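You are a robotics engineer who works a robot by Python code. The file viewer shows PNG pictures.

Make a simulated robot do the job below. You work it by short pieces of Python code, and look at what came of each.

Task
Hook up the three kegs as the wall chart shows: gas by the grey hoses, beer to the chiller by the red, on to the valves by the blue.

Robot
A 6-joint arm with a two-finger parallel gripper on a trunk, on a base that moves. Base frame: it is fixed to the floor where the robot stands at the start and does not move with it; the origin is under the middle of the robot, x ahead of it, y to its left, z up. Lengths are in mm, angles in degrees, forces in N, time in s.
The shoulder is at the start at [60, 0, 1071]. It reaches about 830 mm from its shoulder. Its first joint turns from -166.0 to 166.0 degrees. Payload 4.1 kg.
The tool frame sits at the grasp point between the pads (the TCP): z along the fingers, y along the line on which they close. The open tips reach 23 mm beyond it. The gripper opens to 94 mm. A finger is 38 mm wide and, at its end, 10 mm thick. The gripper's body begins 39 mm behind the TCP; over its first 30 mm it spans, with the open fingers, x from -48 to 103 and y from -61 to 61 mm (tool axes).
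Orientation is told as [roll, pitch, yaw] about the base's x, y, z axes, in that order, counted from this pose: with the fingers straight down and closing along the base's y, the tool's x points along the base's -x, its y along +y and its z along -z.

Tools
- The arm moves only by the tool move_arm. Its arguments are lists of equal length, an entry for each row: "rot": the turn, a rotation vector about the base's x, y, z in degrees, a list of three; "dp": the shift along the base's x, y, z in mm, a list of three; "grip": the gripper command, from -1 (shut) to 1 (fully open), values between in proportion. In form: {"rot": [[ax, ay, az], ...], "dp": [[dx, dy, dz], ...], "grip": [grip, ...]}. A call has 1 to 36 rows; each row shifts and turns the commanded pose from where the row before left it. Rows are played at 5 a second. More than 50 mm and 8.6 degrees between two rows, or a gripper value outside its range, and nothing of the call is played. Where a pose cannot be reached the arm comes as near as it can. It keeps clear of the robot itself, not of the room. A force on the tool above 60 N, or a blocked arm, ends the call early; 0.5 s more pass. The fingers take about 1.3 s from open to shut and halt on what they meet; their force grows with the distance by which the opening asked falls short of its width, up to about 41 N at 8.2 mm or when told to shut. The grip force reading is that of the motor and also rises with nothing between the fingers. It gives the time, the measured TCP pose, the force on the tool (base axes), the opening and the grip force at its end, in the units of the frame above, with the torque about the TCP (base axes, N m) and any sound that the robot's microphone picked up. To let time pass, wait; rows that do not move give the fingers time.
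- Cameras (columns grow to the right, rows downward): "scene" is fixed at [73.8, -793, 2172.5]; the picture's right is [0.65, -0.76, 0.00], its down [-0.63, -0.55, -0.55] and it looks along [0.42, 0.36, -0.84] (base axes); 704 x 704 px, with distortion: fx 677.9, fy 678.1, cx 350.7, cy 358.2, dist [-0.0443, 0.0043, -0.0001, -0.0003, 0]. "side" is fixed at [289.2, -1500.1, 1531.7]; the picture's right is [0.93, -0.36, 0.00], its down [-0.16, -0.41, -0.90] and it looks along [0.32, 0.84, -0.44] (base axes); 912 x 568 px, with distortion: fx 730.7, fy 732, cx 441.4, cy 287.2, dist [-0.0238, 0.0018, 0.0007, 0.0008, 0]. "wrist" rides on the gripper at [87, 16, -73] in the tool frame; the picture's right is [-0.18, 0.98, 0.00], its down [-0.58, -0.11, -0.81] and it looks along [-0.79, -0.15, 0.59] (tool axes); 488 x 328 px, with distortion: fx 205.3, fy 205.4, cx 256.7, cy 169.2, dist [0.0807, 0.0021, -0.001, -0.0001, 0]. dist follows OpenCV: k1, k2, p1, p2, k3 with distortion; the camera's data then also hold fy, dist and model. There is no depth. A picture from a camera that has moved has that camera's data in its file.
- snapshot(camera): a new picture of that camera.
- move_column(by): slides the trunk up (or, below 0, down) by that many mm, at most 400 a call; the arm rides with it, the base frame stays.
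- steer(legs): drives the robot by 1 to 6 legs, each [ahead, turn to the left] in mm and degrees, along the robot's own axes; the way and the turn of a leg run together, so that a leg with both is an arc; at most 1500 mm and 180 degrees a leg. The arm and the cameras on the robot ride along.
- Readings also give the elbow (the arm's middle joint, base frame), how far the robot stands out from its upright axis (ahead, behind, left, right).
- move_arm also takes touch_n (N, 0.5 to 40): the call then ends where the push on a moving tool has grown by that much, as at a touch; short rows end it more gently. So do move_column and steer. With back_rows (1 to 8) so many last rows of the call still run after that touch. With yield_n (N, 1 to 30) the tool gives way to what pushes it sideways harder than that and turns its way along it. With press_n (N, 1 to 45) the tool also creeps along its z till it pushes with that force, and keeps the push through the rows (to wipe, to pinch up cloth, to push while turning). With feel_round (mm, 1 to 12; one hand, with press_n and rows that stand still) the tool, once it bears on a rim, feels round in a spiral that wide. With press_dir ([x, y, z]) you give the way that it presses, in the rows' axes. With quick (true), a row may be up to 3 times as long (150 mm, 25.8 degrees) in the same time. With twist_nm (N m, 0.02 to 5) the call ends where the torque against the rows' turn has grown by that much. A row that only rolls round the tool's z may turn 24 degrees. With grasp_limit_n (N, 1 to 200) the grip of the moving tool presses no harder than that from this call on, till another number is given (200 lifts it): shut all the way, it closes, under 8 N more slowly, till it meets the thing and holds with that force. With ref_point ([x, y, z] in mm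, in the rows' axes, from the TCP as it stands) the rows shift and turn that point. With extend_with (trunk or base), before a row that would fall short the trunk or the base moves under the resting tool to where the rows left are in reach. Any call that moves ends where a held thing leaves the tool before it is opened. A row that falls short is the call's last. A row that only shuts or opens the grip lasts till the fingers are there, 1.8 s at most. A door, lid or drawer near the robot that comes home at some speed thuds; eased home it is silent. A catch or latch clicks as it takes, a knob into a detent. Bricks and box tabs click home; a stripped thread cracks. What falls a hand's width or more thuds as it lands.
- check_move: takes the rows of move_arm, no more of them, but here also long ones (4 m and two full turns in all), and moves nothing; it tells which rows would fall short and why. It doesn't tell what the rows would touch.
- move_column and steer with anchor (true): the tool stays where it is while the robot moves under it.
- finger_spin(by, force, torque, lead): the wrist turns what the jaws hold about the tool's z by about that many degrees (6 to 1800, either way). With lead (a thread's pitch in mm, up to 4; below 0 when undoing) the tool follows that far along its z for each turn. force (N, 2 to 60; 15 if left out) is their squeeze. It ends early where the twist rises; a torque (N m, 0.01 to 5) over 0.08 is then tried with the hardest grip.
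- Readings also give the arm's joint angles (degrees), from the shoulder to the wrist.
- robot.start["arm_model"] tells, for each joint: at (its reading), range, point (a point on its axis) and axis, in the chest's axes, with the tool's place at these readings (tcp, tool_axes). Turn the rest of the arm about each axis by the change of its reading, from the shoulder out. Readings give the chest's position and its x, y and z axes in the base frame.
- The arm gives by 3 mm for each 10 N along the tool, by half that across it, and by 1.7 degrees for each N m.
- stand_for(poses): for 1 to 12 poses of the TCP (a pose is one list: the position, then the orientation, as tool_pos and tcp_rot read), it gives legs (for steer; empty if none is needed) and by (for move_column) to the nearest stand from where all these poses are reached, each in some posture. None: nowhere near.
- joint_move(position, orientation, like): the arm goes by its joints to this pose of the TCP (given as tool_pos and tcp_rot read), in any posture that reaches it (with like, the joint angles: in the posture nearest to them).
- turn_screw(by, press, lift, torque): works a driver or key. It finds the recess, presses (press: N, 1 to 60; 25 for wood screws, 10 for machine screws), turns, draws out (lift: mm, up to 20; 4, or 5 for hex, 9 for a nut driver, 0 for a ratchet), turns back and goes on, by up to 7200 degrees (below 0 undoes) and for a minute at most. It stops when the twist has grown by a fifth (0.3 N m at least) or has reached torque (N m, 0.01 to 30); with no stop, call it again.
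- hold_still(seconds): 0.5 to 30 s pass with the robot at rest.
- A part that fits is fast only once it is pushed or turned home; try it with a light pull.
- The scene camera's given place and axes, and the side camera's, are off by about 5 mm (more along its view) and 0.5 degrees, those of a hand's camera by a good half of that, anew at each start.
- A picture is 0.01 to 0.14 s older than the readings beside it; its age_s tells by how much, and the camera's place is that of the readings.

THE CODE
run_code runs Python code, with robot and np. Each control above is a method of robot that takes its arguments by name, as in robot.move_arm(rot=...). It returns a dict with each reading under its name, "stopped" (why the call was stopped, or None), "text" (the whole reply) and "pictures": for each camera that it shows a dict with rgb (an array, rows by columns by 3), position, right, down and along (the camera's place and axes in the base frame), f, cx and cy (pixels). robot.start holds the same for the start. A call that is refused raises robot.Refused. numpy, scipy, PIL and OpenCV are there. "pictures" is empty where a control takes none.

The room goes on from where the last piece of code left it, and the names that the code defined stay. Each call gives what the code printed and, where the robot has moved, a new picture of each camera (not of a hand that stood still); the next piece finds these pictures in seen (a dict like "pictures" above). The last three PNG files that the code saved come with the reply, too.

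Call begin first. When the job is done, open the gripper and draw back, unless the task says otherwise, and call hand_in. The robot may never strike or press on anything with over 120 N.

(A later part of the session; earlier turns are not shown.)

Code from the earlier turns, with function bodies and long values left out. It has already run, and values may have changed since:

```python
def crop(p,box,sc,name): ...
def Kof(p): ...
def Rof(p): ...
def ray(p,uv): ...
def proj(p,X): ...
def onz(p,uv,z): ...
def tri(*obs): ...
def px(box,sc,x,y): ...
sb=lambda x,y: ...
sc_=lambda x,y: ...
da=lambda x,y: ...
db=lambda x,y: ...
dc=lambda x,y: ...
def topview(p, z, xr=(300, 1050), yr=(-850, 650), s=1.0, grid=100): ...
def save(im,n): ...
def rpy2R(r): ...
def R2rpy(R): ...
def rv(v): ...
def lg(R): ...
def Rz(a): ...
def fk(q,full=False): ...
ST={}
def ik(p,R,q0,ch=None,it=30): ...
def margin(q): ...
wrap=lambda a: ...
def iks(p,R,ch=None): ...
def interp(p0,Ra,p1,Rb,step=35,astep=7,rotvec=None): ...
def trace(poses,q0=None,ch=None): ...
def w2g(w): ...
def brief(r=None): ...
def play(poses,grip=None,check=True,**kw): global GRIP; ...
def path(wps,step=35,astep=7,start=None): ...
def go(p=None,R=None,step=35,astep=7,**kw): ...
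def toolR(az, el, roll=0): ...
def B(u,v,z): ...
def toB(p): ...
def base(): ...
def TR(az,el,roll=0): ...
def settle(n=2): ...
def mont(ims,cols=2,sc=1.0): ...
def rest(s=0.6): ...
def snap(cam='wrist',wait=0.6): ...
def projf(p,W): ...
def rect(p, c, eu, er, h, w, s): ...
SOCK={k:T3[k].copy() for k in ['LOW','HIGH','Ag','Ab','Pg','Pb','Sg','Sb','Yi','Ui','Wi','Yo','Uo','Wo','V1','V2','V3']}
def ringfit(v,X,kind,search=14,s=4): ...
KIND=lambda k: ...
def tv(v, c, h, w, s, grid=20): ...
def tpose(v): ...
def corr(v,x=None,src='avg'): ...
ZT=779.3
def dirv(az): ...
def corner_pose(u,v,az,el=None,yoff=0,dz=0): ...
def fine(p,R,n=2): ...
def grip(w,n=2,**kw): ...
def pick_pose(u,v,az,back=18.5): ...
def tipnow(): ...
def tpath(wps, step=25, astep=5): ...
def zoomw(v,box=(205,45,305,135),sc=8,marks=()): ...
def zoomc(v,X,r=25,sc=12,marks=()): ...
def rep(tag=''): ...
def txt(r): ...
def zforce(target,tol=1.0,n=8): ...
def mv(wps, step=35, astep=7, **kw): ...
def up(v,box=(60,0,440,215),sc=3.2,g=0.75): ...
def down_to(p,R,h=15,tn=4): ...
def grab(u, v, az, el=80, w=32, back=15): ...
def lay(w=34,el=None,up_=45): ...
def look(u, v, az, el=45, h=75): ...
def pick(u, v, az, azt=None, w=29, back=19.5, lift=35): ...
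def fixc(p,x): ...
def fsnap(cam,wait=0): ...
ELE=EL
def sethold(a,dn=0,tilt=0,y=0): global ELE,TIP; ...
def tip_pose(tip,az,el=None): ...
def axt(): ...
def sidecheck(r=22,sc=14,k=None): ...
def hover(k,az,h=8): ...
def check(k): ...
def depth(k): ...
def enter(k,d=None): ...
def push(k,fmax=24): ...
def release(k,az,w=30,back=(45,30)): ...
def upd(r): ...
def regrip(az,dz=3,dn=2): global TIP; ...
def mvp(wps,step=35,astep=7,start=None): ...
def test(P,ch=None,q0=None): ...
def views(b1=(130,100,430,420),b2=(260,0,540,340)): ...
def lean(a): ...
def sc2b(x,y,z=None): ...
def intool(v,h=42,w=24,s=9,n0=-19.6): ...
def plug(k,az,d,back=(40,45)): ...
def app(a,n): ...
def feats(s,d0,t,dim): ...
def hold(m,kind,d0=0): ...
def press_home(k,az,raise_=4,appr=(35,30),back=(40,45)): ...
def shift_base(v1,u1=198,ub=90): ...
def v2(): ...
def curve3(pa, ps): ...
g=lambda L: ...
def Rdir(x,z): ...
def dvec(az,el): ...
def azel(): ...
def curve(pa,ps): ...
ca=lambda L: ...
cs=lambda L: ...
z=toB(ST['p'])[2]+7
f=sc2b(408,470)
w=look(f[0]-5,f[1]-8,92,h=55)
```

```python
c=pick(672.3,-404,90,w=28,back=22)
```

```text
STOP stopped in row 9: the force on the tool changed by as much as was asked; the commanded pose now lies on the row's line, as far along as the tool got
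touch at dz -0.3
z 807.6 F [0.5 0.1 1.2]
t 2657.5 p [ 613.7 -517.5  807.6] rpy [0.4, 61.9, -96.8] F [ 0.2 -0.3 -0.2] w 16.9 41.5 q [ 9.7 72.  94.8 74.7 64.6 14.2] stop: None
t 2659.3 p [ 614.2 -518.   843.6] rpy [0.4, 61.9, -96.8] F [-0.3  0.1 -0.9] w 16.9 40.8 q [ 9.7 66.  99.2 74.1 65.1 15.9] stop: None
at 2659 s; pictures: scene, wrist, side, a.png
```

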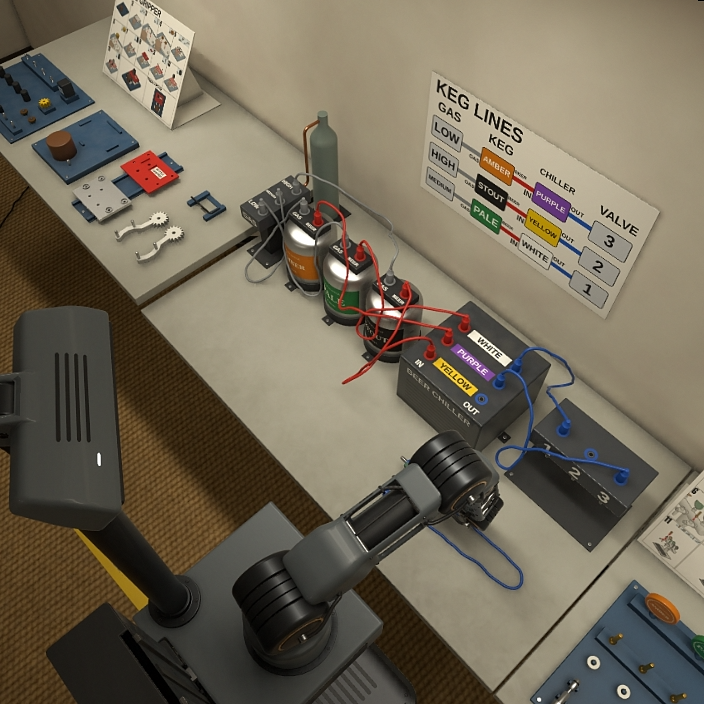

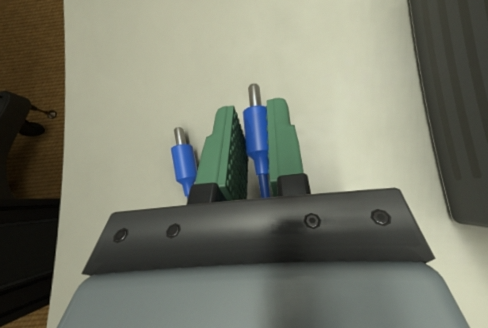

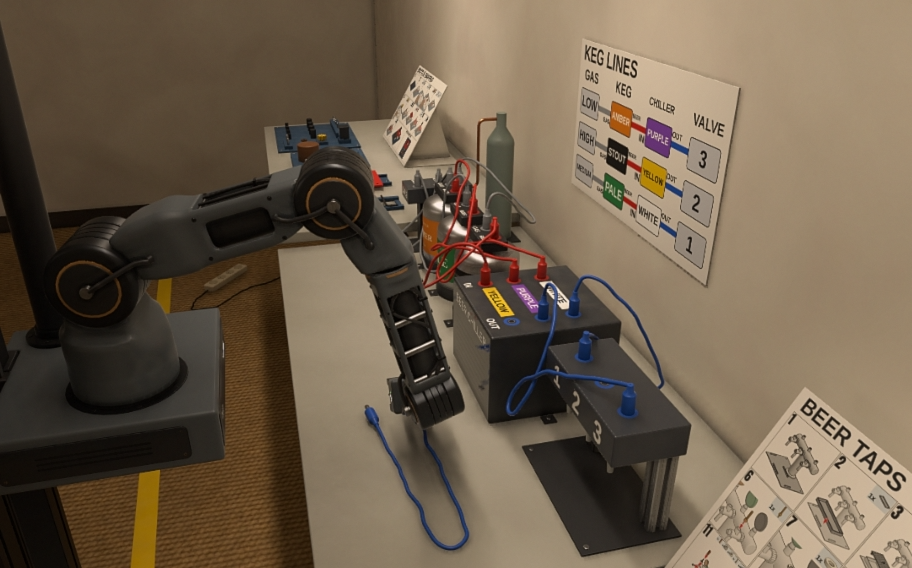

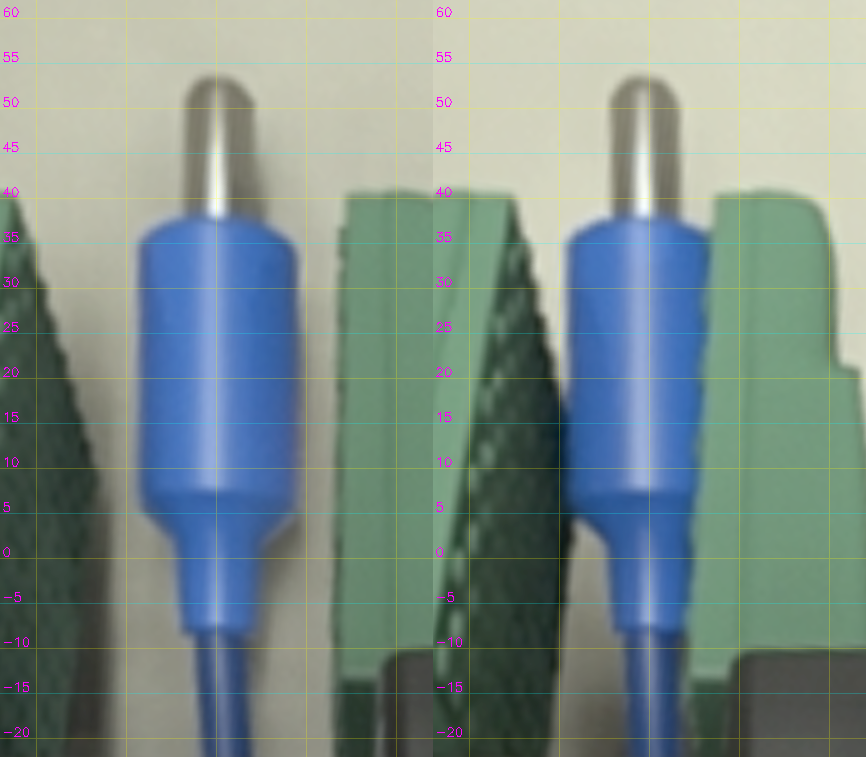

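```python
hold([53.4,38.0,7.3,-8.1],'b',d0=0);print(ELE)
SOCK['V2']=B(897.6,-676.5,970)
P=tpath([((675,-440,900),92,40),((690,-560,1010),125,70),((780,-670,1050),145,100),((885,-676,1025),140,90+ELE)])
play(P,touch_n=5);brief();v=snap();save(mont([intool(c),intool(v)],2),'a.png')
crop(snap('side',0),(460,240,720,500),4,'c.png')
```

```text
s,d0,tilt [ 5.5 -0.1  0.4] tip a,dn 52.7 0.2 res [ 0.5 -1.   1.2 -0.7 -0.1]
28.360128469757967
t 2679.1 p [ 780.6 -765.5 1077.8] rpy [0.0, -28.7, -47.5] F [-1.  -0.2  0. ] w 16.9 40.5 q [  9.1  42.3  75.1 -23.2  40.1  47.1] stop: None
at 2681 s; pictures: scene, wrist, side, a.png, c.png
```

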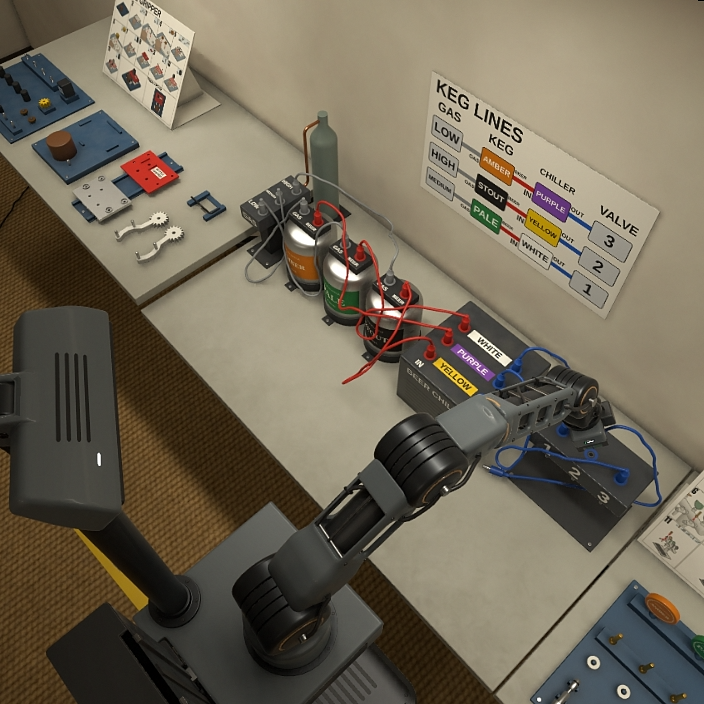

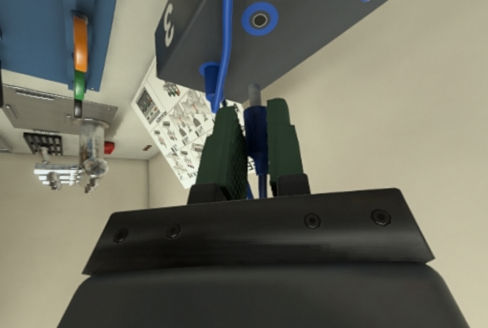

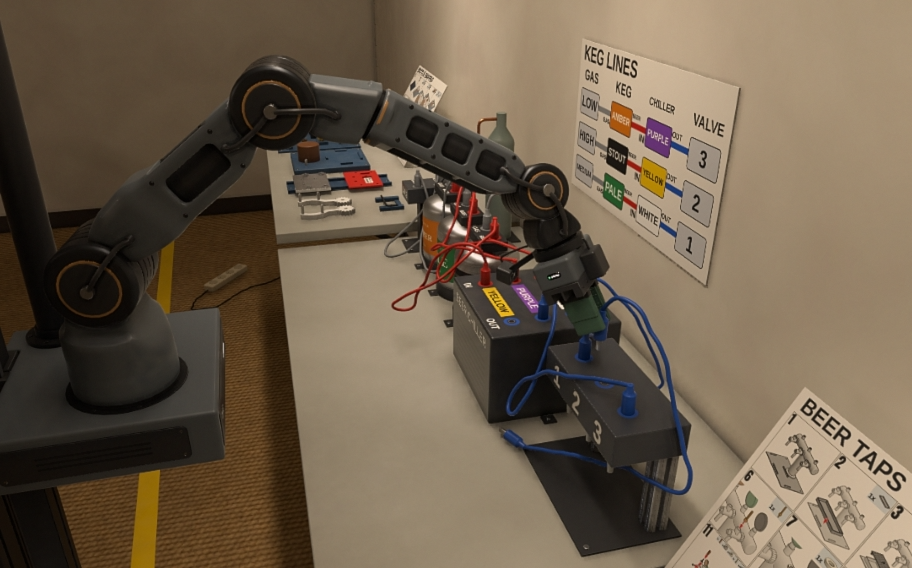

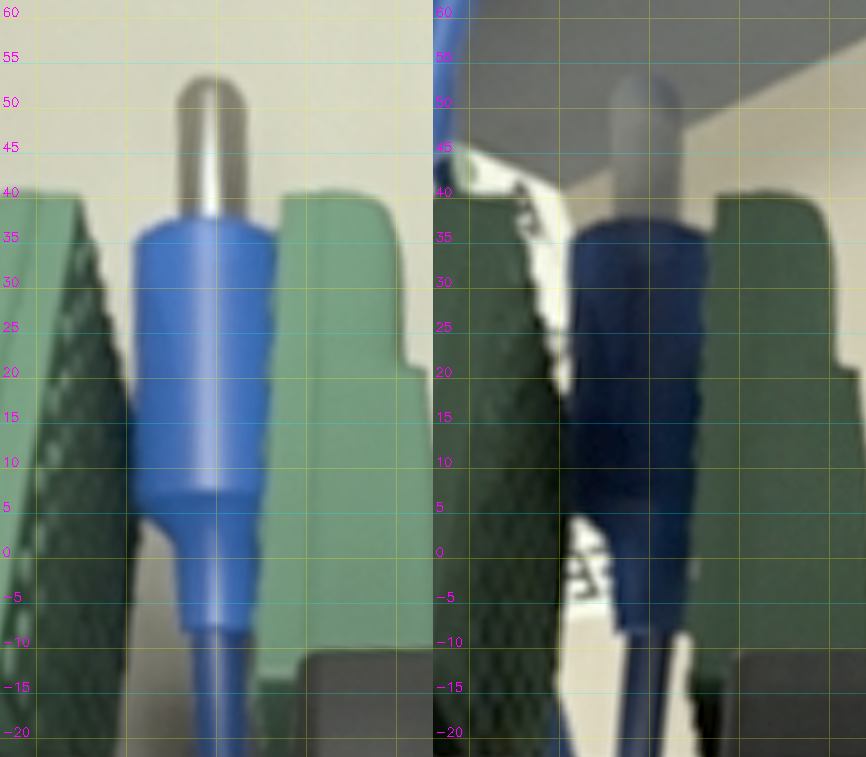

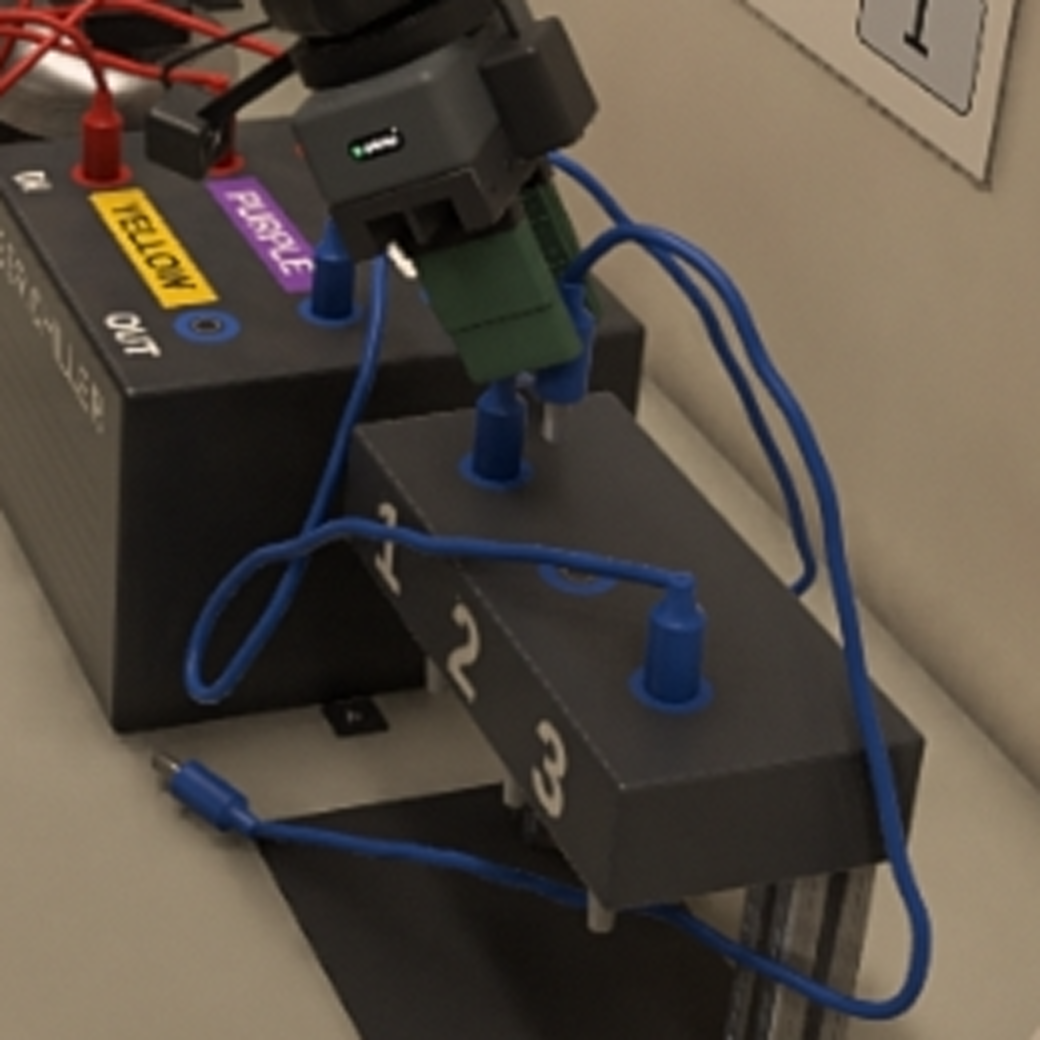

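```python
P=tpath([((800,-690,1060),150,115),((680,-720,1110),175,112),((590,-740,1170),185,110)])
play(P,touch_n=5);brief();rest(1)
```

```text
t 2695.1 p [ 480.7 -808.  1225. ] rpy [-0.2, -20.0, -2.1] F [-0.1  0.5 -0.7] w 16.9 41.0 q [ 40.7  -5.2 113.7  16.4  58.  -52. ] stop: None
at 2697 s; pictures: scene, wrist, side
```

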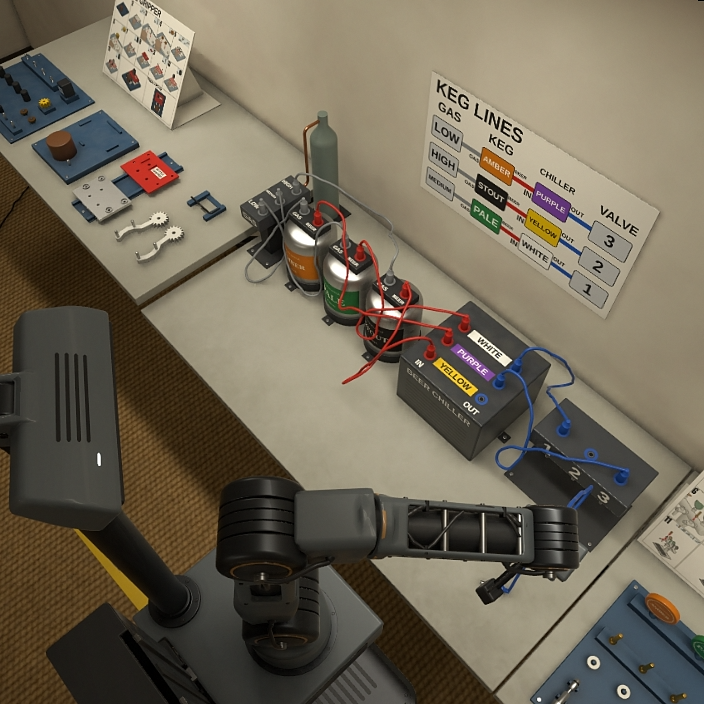

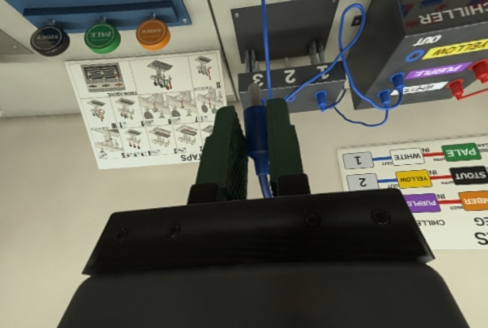

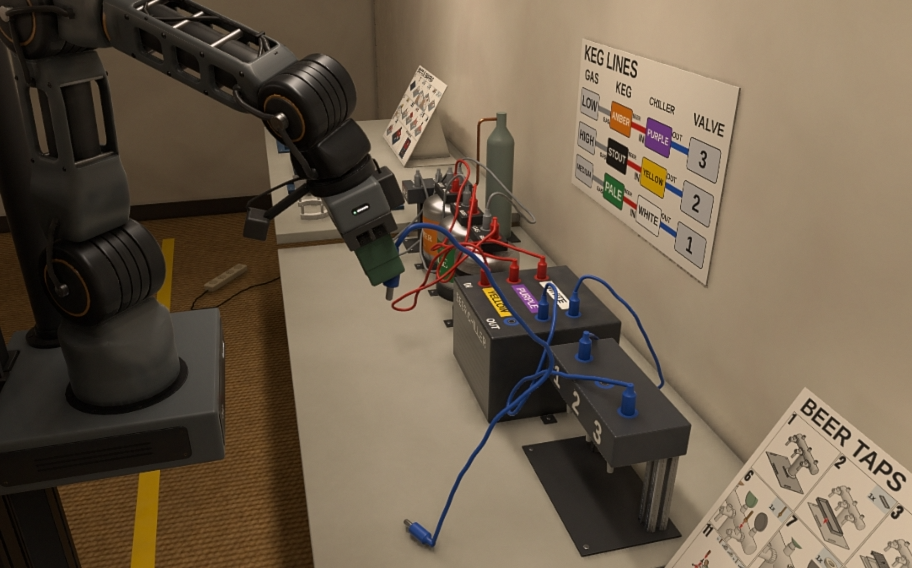

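```python
P=tpath([((620,-560,1120),175,112),((690,-441,1050),165,116),((810,-441,1005),165,90+ELE)])
play(P,touch_n=5);brief();rest(0.5);v=snap();save(mont([intool(c),intool(v)],2),'a.png')
```

```text
t 2716.6 p [ 733.5 -527.1 1057.4] rpy [0.4, -28.1, -22.0] F [-0.2  0.6  0.1] w 16.9 40.7 q [-13.4  29.9  99.9 -28.5  28.1  51.7] stop: None
at 2718 s; pictures: scene, wrist, side, a.png
```

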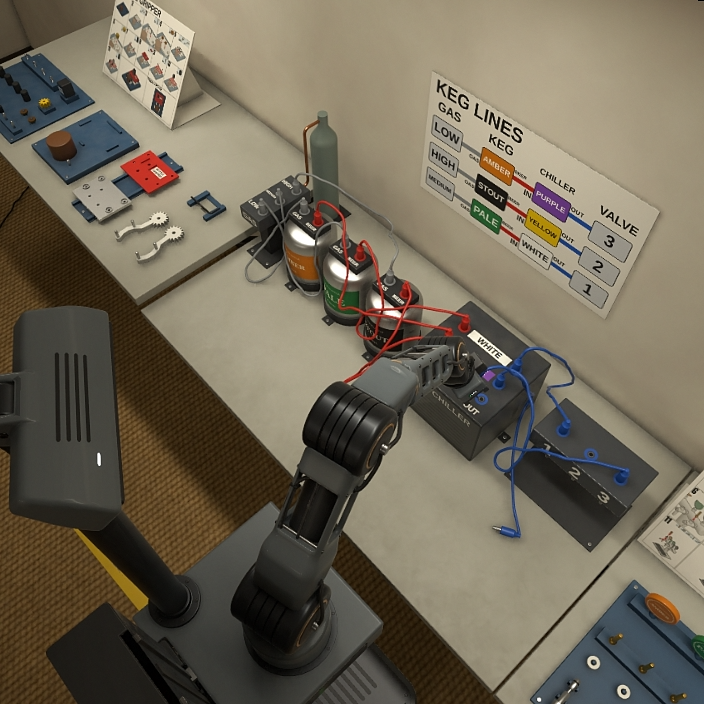

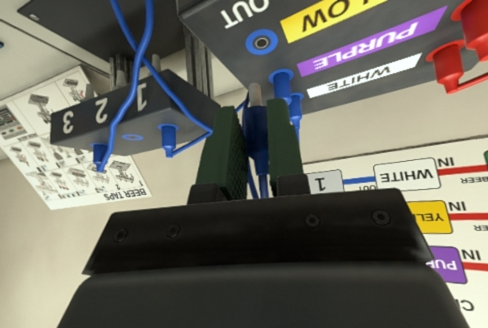

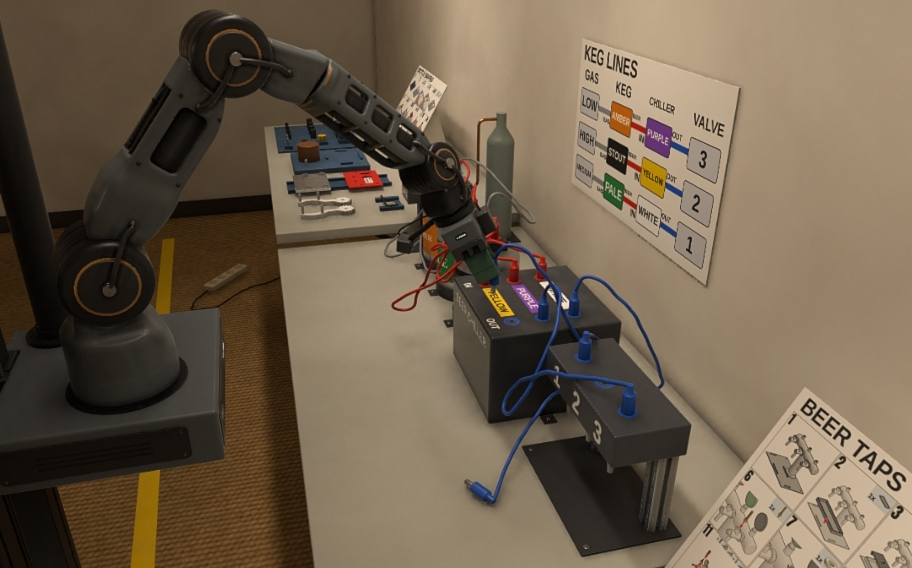

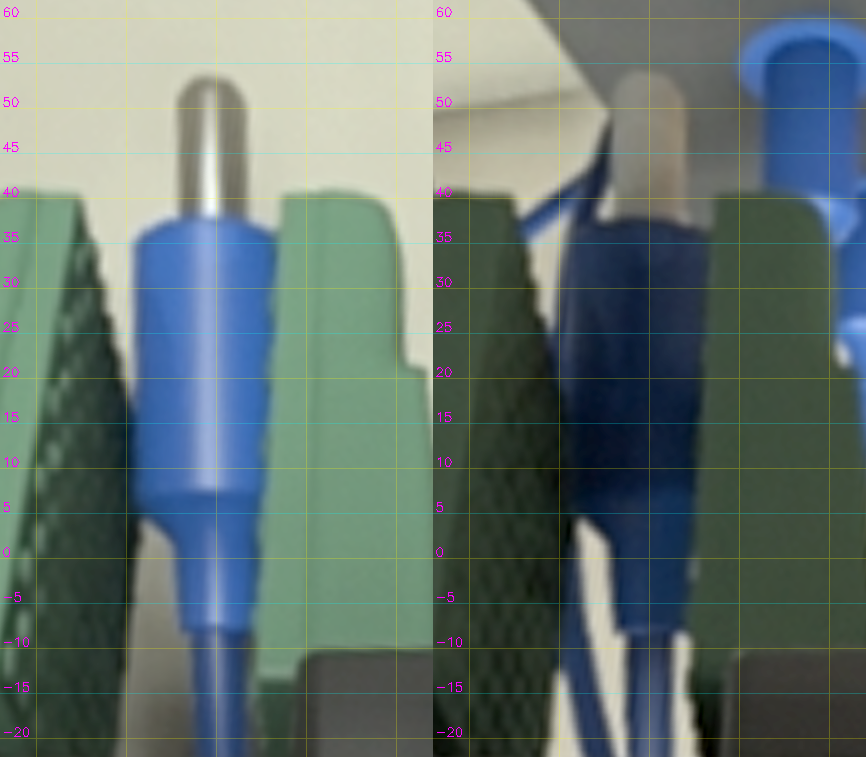

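```python
crop(snap('scene',0),(440,330,620,550),5,'b.png');crop(snap('side',0),(450,230,650,520),4,'c.png');save(up(v,(40,0,330,210),4),'a.png')
```

```text
at 2718 s; pictures: b.png, c.png, a.png
```

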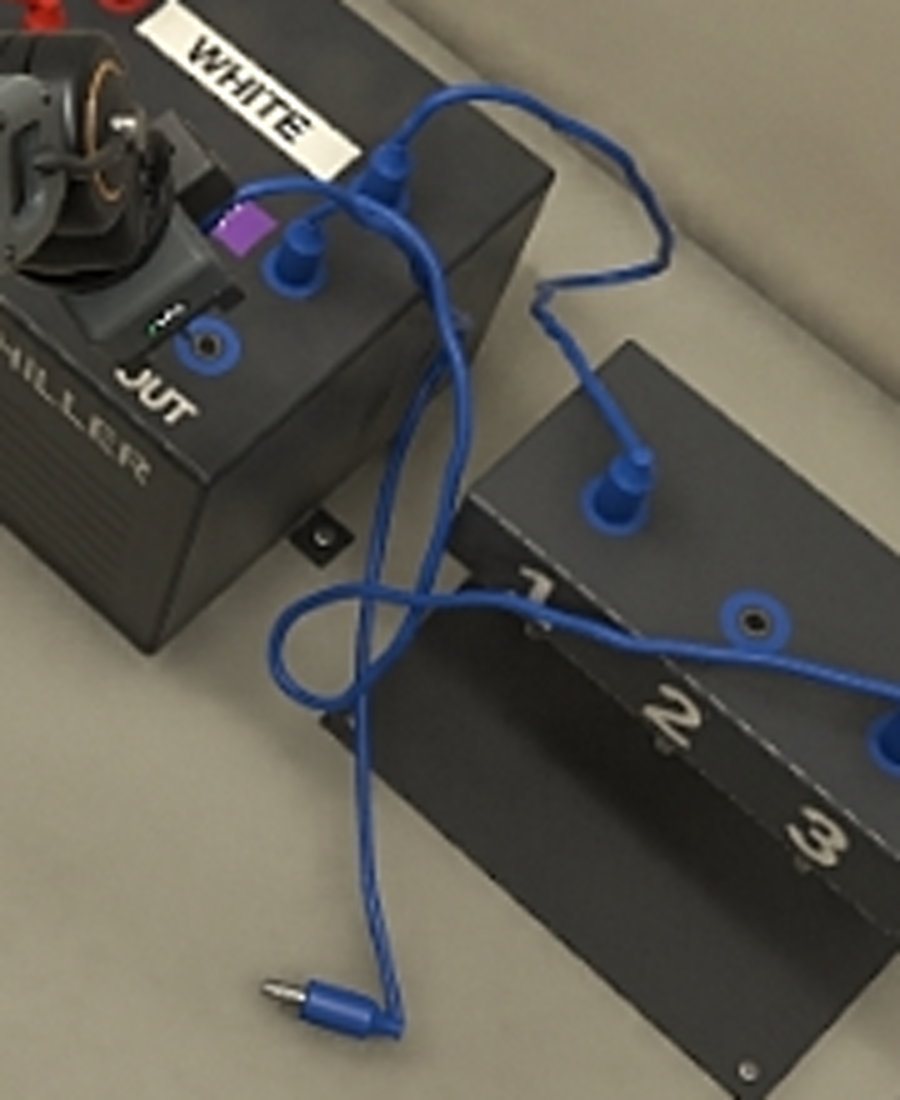

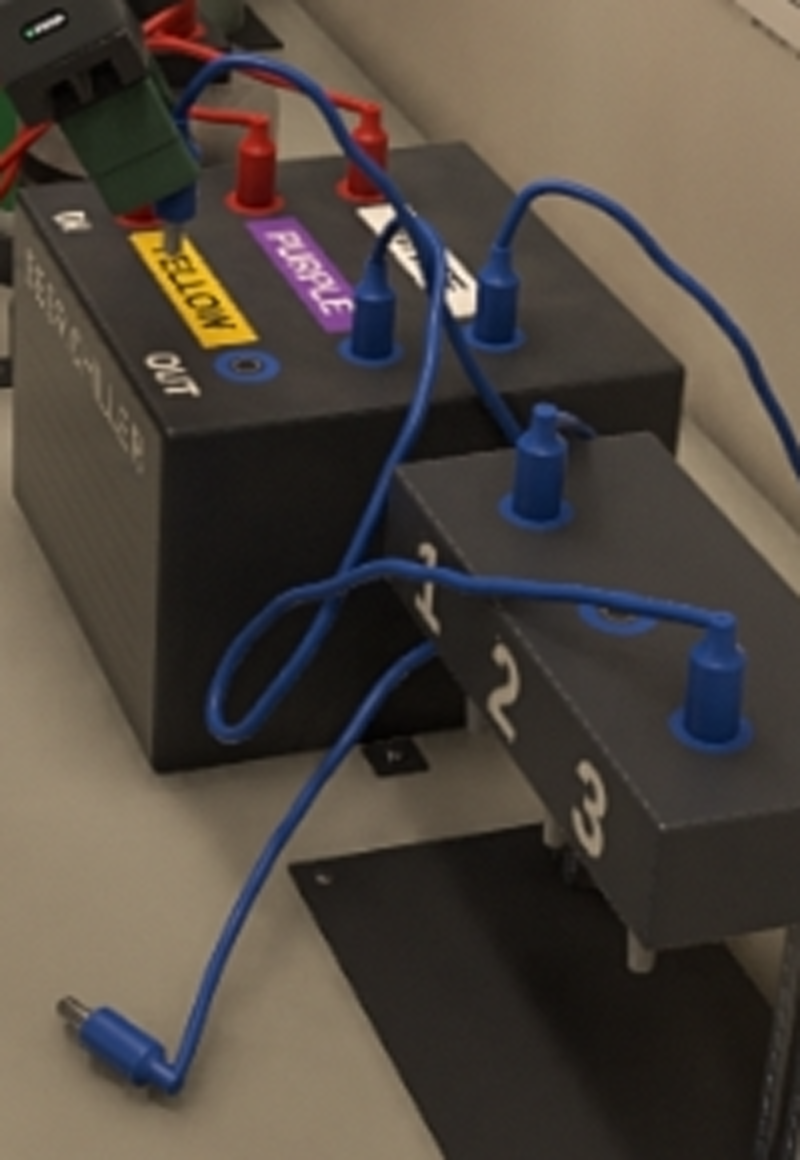

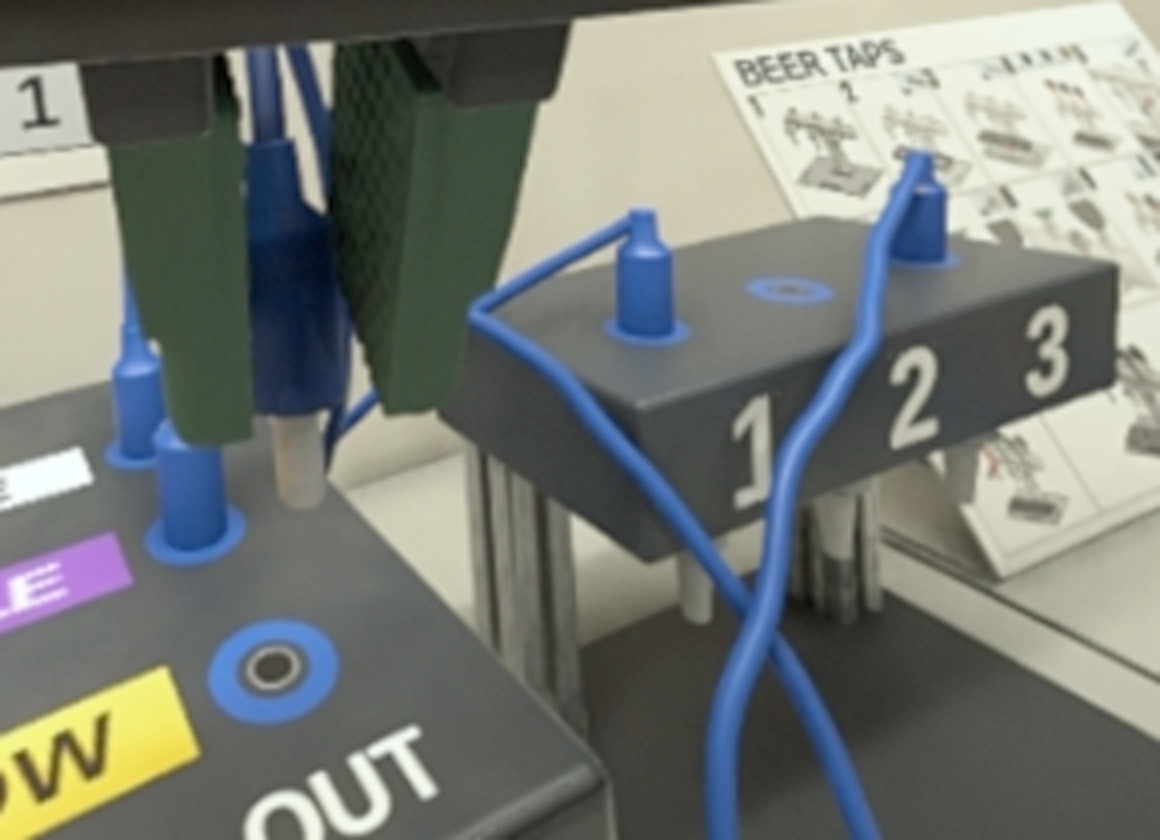

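```python
SOCK['Yo']=B(843.2,-440.8,949.4)
hold([54.0,37.9,7.0,-8.2],'b',d0=0.2)
d=hover('Yo',165);v=snap();save(mont([intool(c),intool(v)],2),'b.png')
```

```text
s,d0,tilt [5.4 0.  1.8] tip a,dn 52.6 1.5 res [ 0.4 -0.5  1.  -1.  -0.3]
tip [ 842.6 -441.5  956.8] ring [ 843.1 -442.4  949.4] fit 0.92 0.07 [13.5  7.9] ring-tip [ 0.5 -0.9 -7.4] F [-0.5 -0.4 -0.5]
at 2724 s; pictures: scene, wrist, side, a.png, b.png
```

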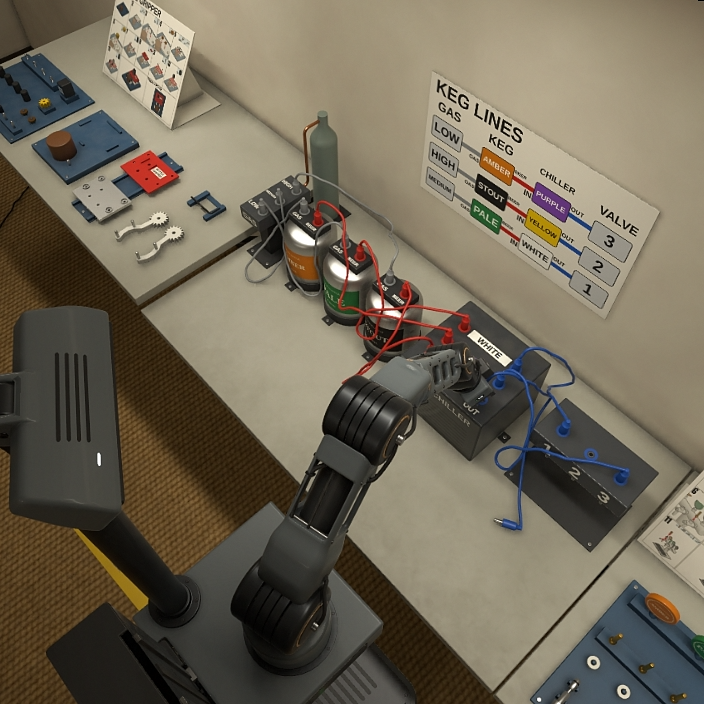

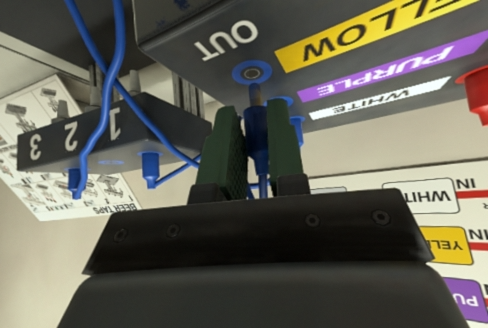

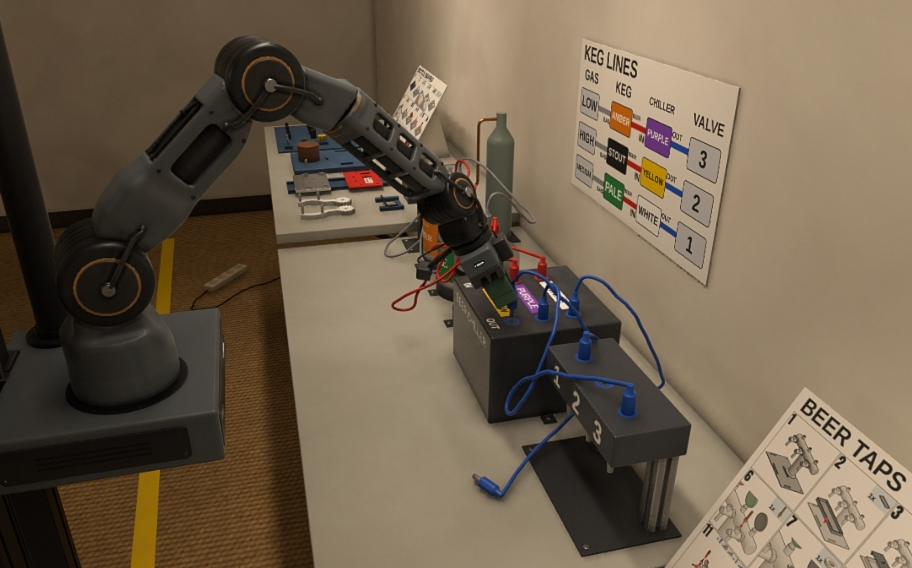

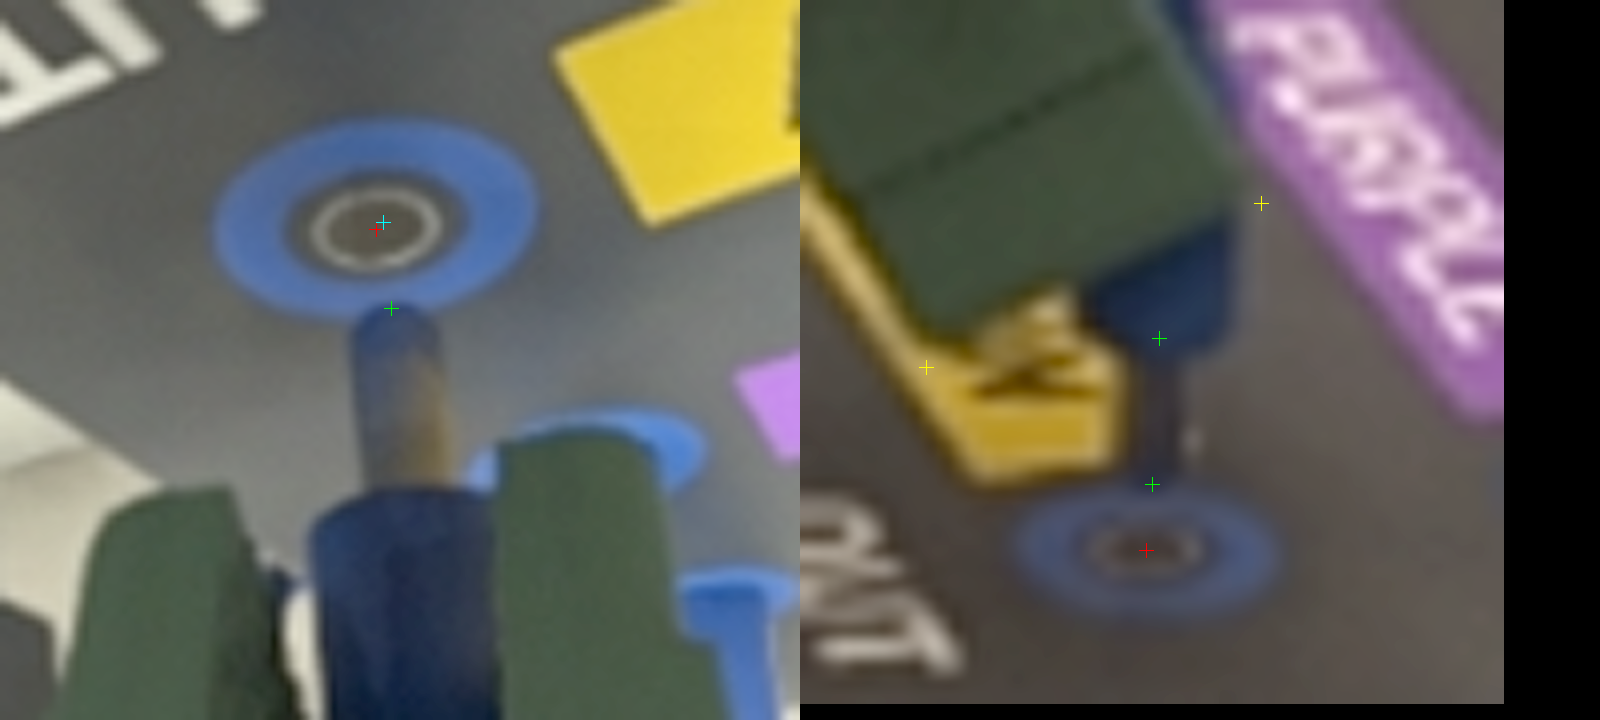

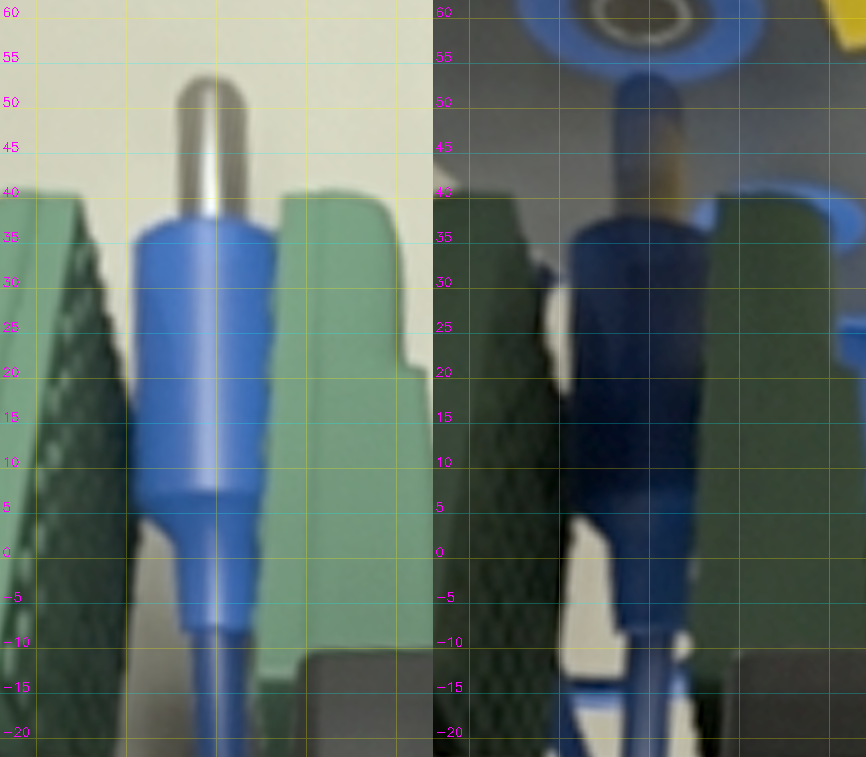

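```python
SOCK['Yo']=B(843.0,-442.2,949.4)
h=plug('Yo',165,B(-0.2,-1.1,0));print(h)
```

```text
entered 6.0 tip [ 842.4 -440.3  943.4] F [ 0.3 -0.8  2.6] T [-0.06, -0.04, -0.04] w 16.9  {}
  d 5.6 F [-0.4  0.   4.6]   d 10.3 F [ 1.  -0.7  2.2]   d 12.0 F [ 0.3 -0.7  3.8]   d 11.7 F [-0.6 -1.2  6.6]   d 12.2 F [-1.4 -0.9  8.3]   d 12.3 F [-1.  -1.1 10.9]   d 13.3 F [-1.  -2.  11.5]   d 13.8 F [-0.5 -1.7 13.5] [heard snap ]   d 17.0 F [-0.2 -1.2 10.1] snap
pushed 16.8 heard True tip [ 842.8 -441.9  932.6] F [-1.9 -1.5 17.6] T [-0.19, -0.2, -0.04] w 16.9  {}
pull 18.4 tip [ 842.2 -441.2  931. ] F [ 0.3 -1.7 -5.3] T [0.01, 0.11, -0.02] w 16.9  {}
clear tip [ 804.5 -428.9  974.7] F [-0.2  0.8 -0.5] T [0.01, -0.01, 0.03] w 30.5  {}
True
at 2744 s; pictures: scene, wrist, side, b.png
```

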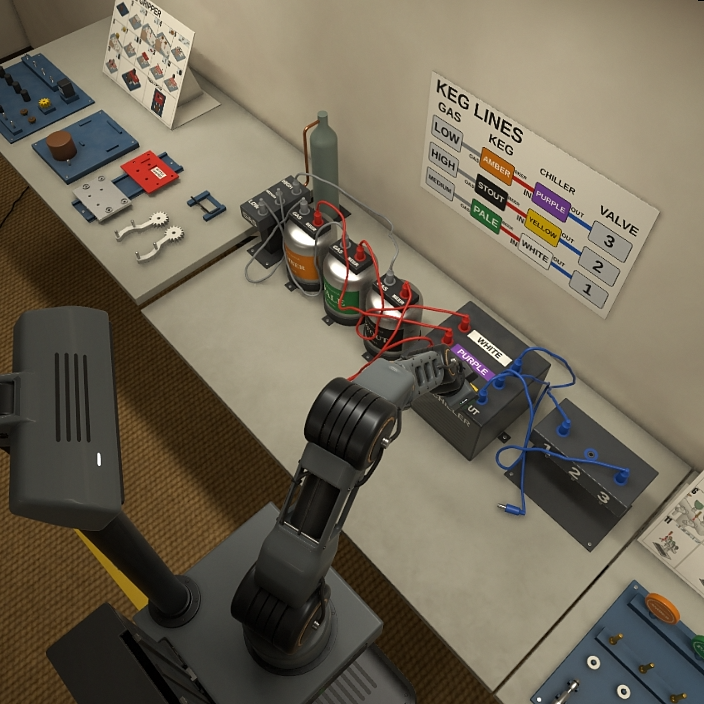

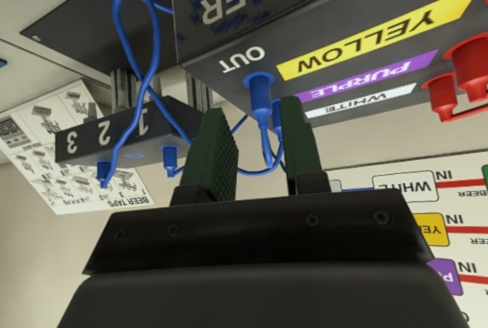

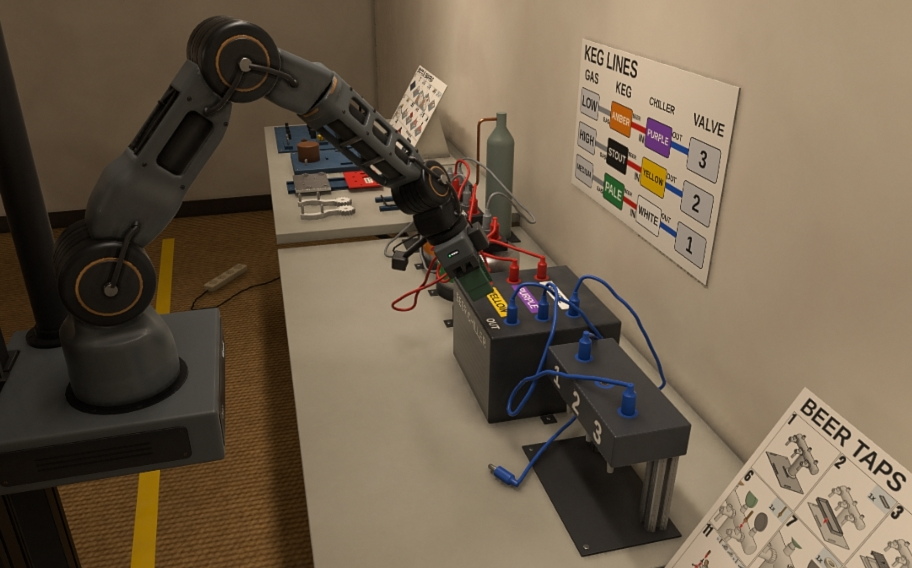

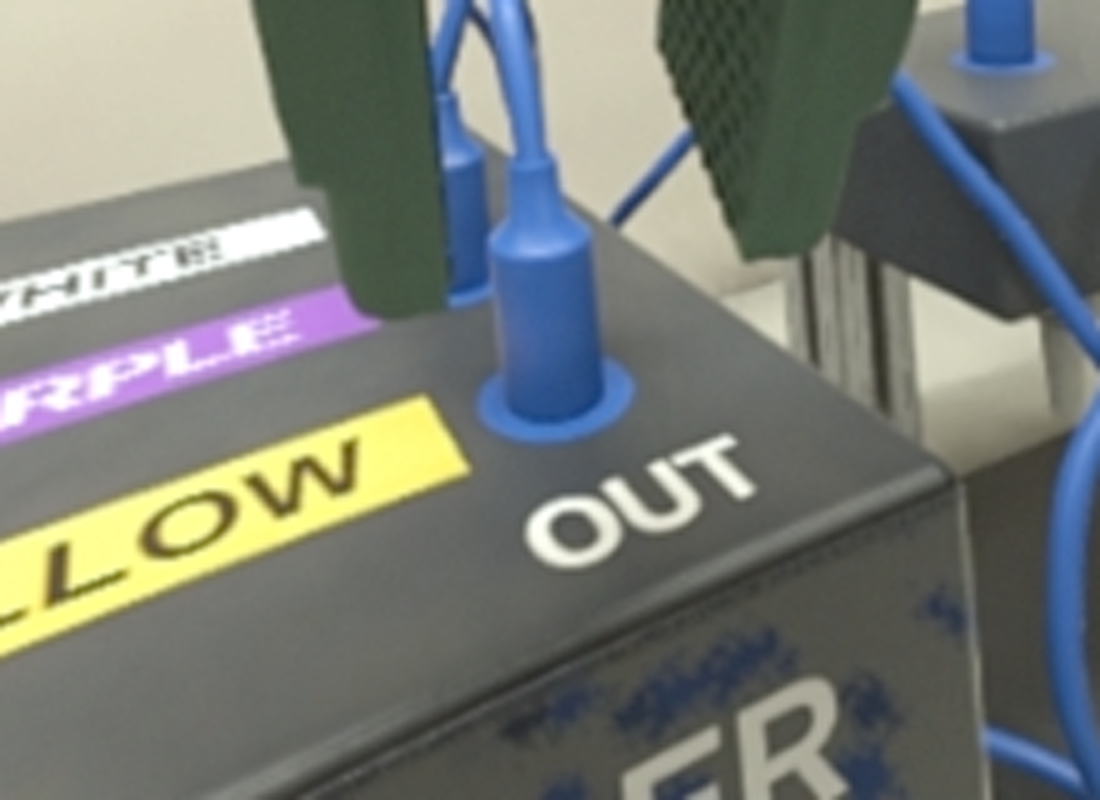

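```python
p=toB(ST['p'])
mv([(p+[-30,0,40],165,110),(np.array([800,-470,1110]),180,100)],grip=1,touch_n=6)
w=corr(snap());save(up(w,(60,0,460,200),3),'a.png')
mv([(np.array([640,-400,1080]),180,90)],touch_n=6)
crop(snap('scene',0),(440,330,620,550),5,'b.png');crop(snap('side',0),(450,230,680,520),4,'c.png')
print(sc2b(499,506),sc2b(507,508.5),sc2b(523,513))
```

```text
[ 761.5 -599.9  787.3] [ 769.9 -615.3  787.3] [ 787.5 -645.3  787.3]
at 2758 s; pictures: scene, wrist, side, a.png, b.png, c.png
```

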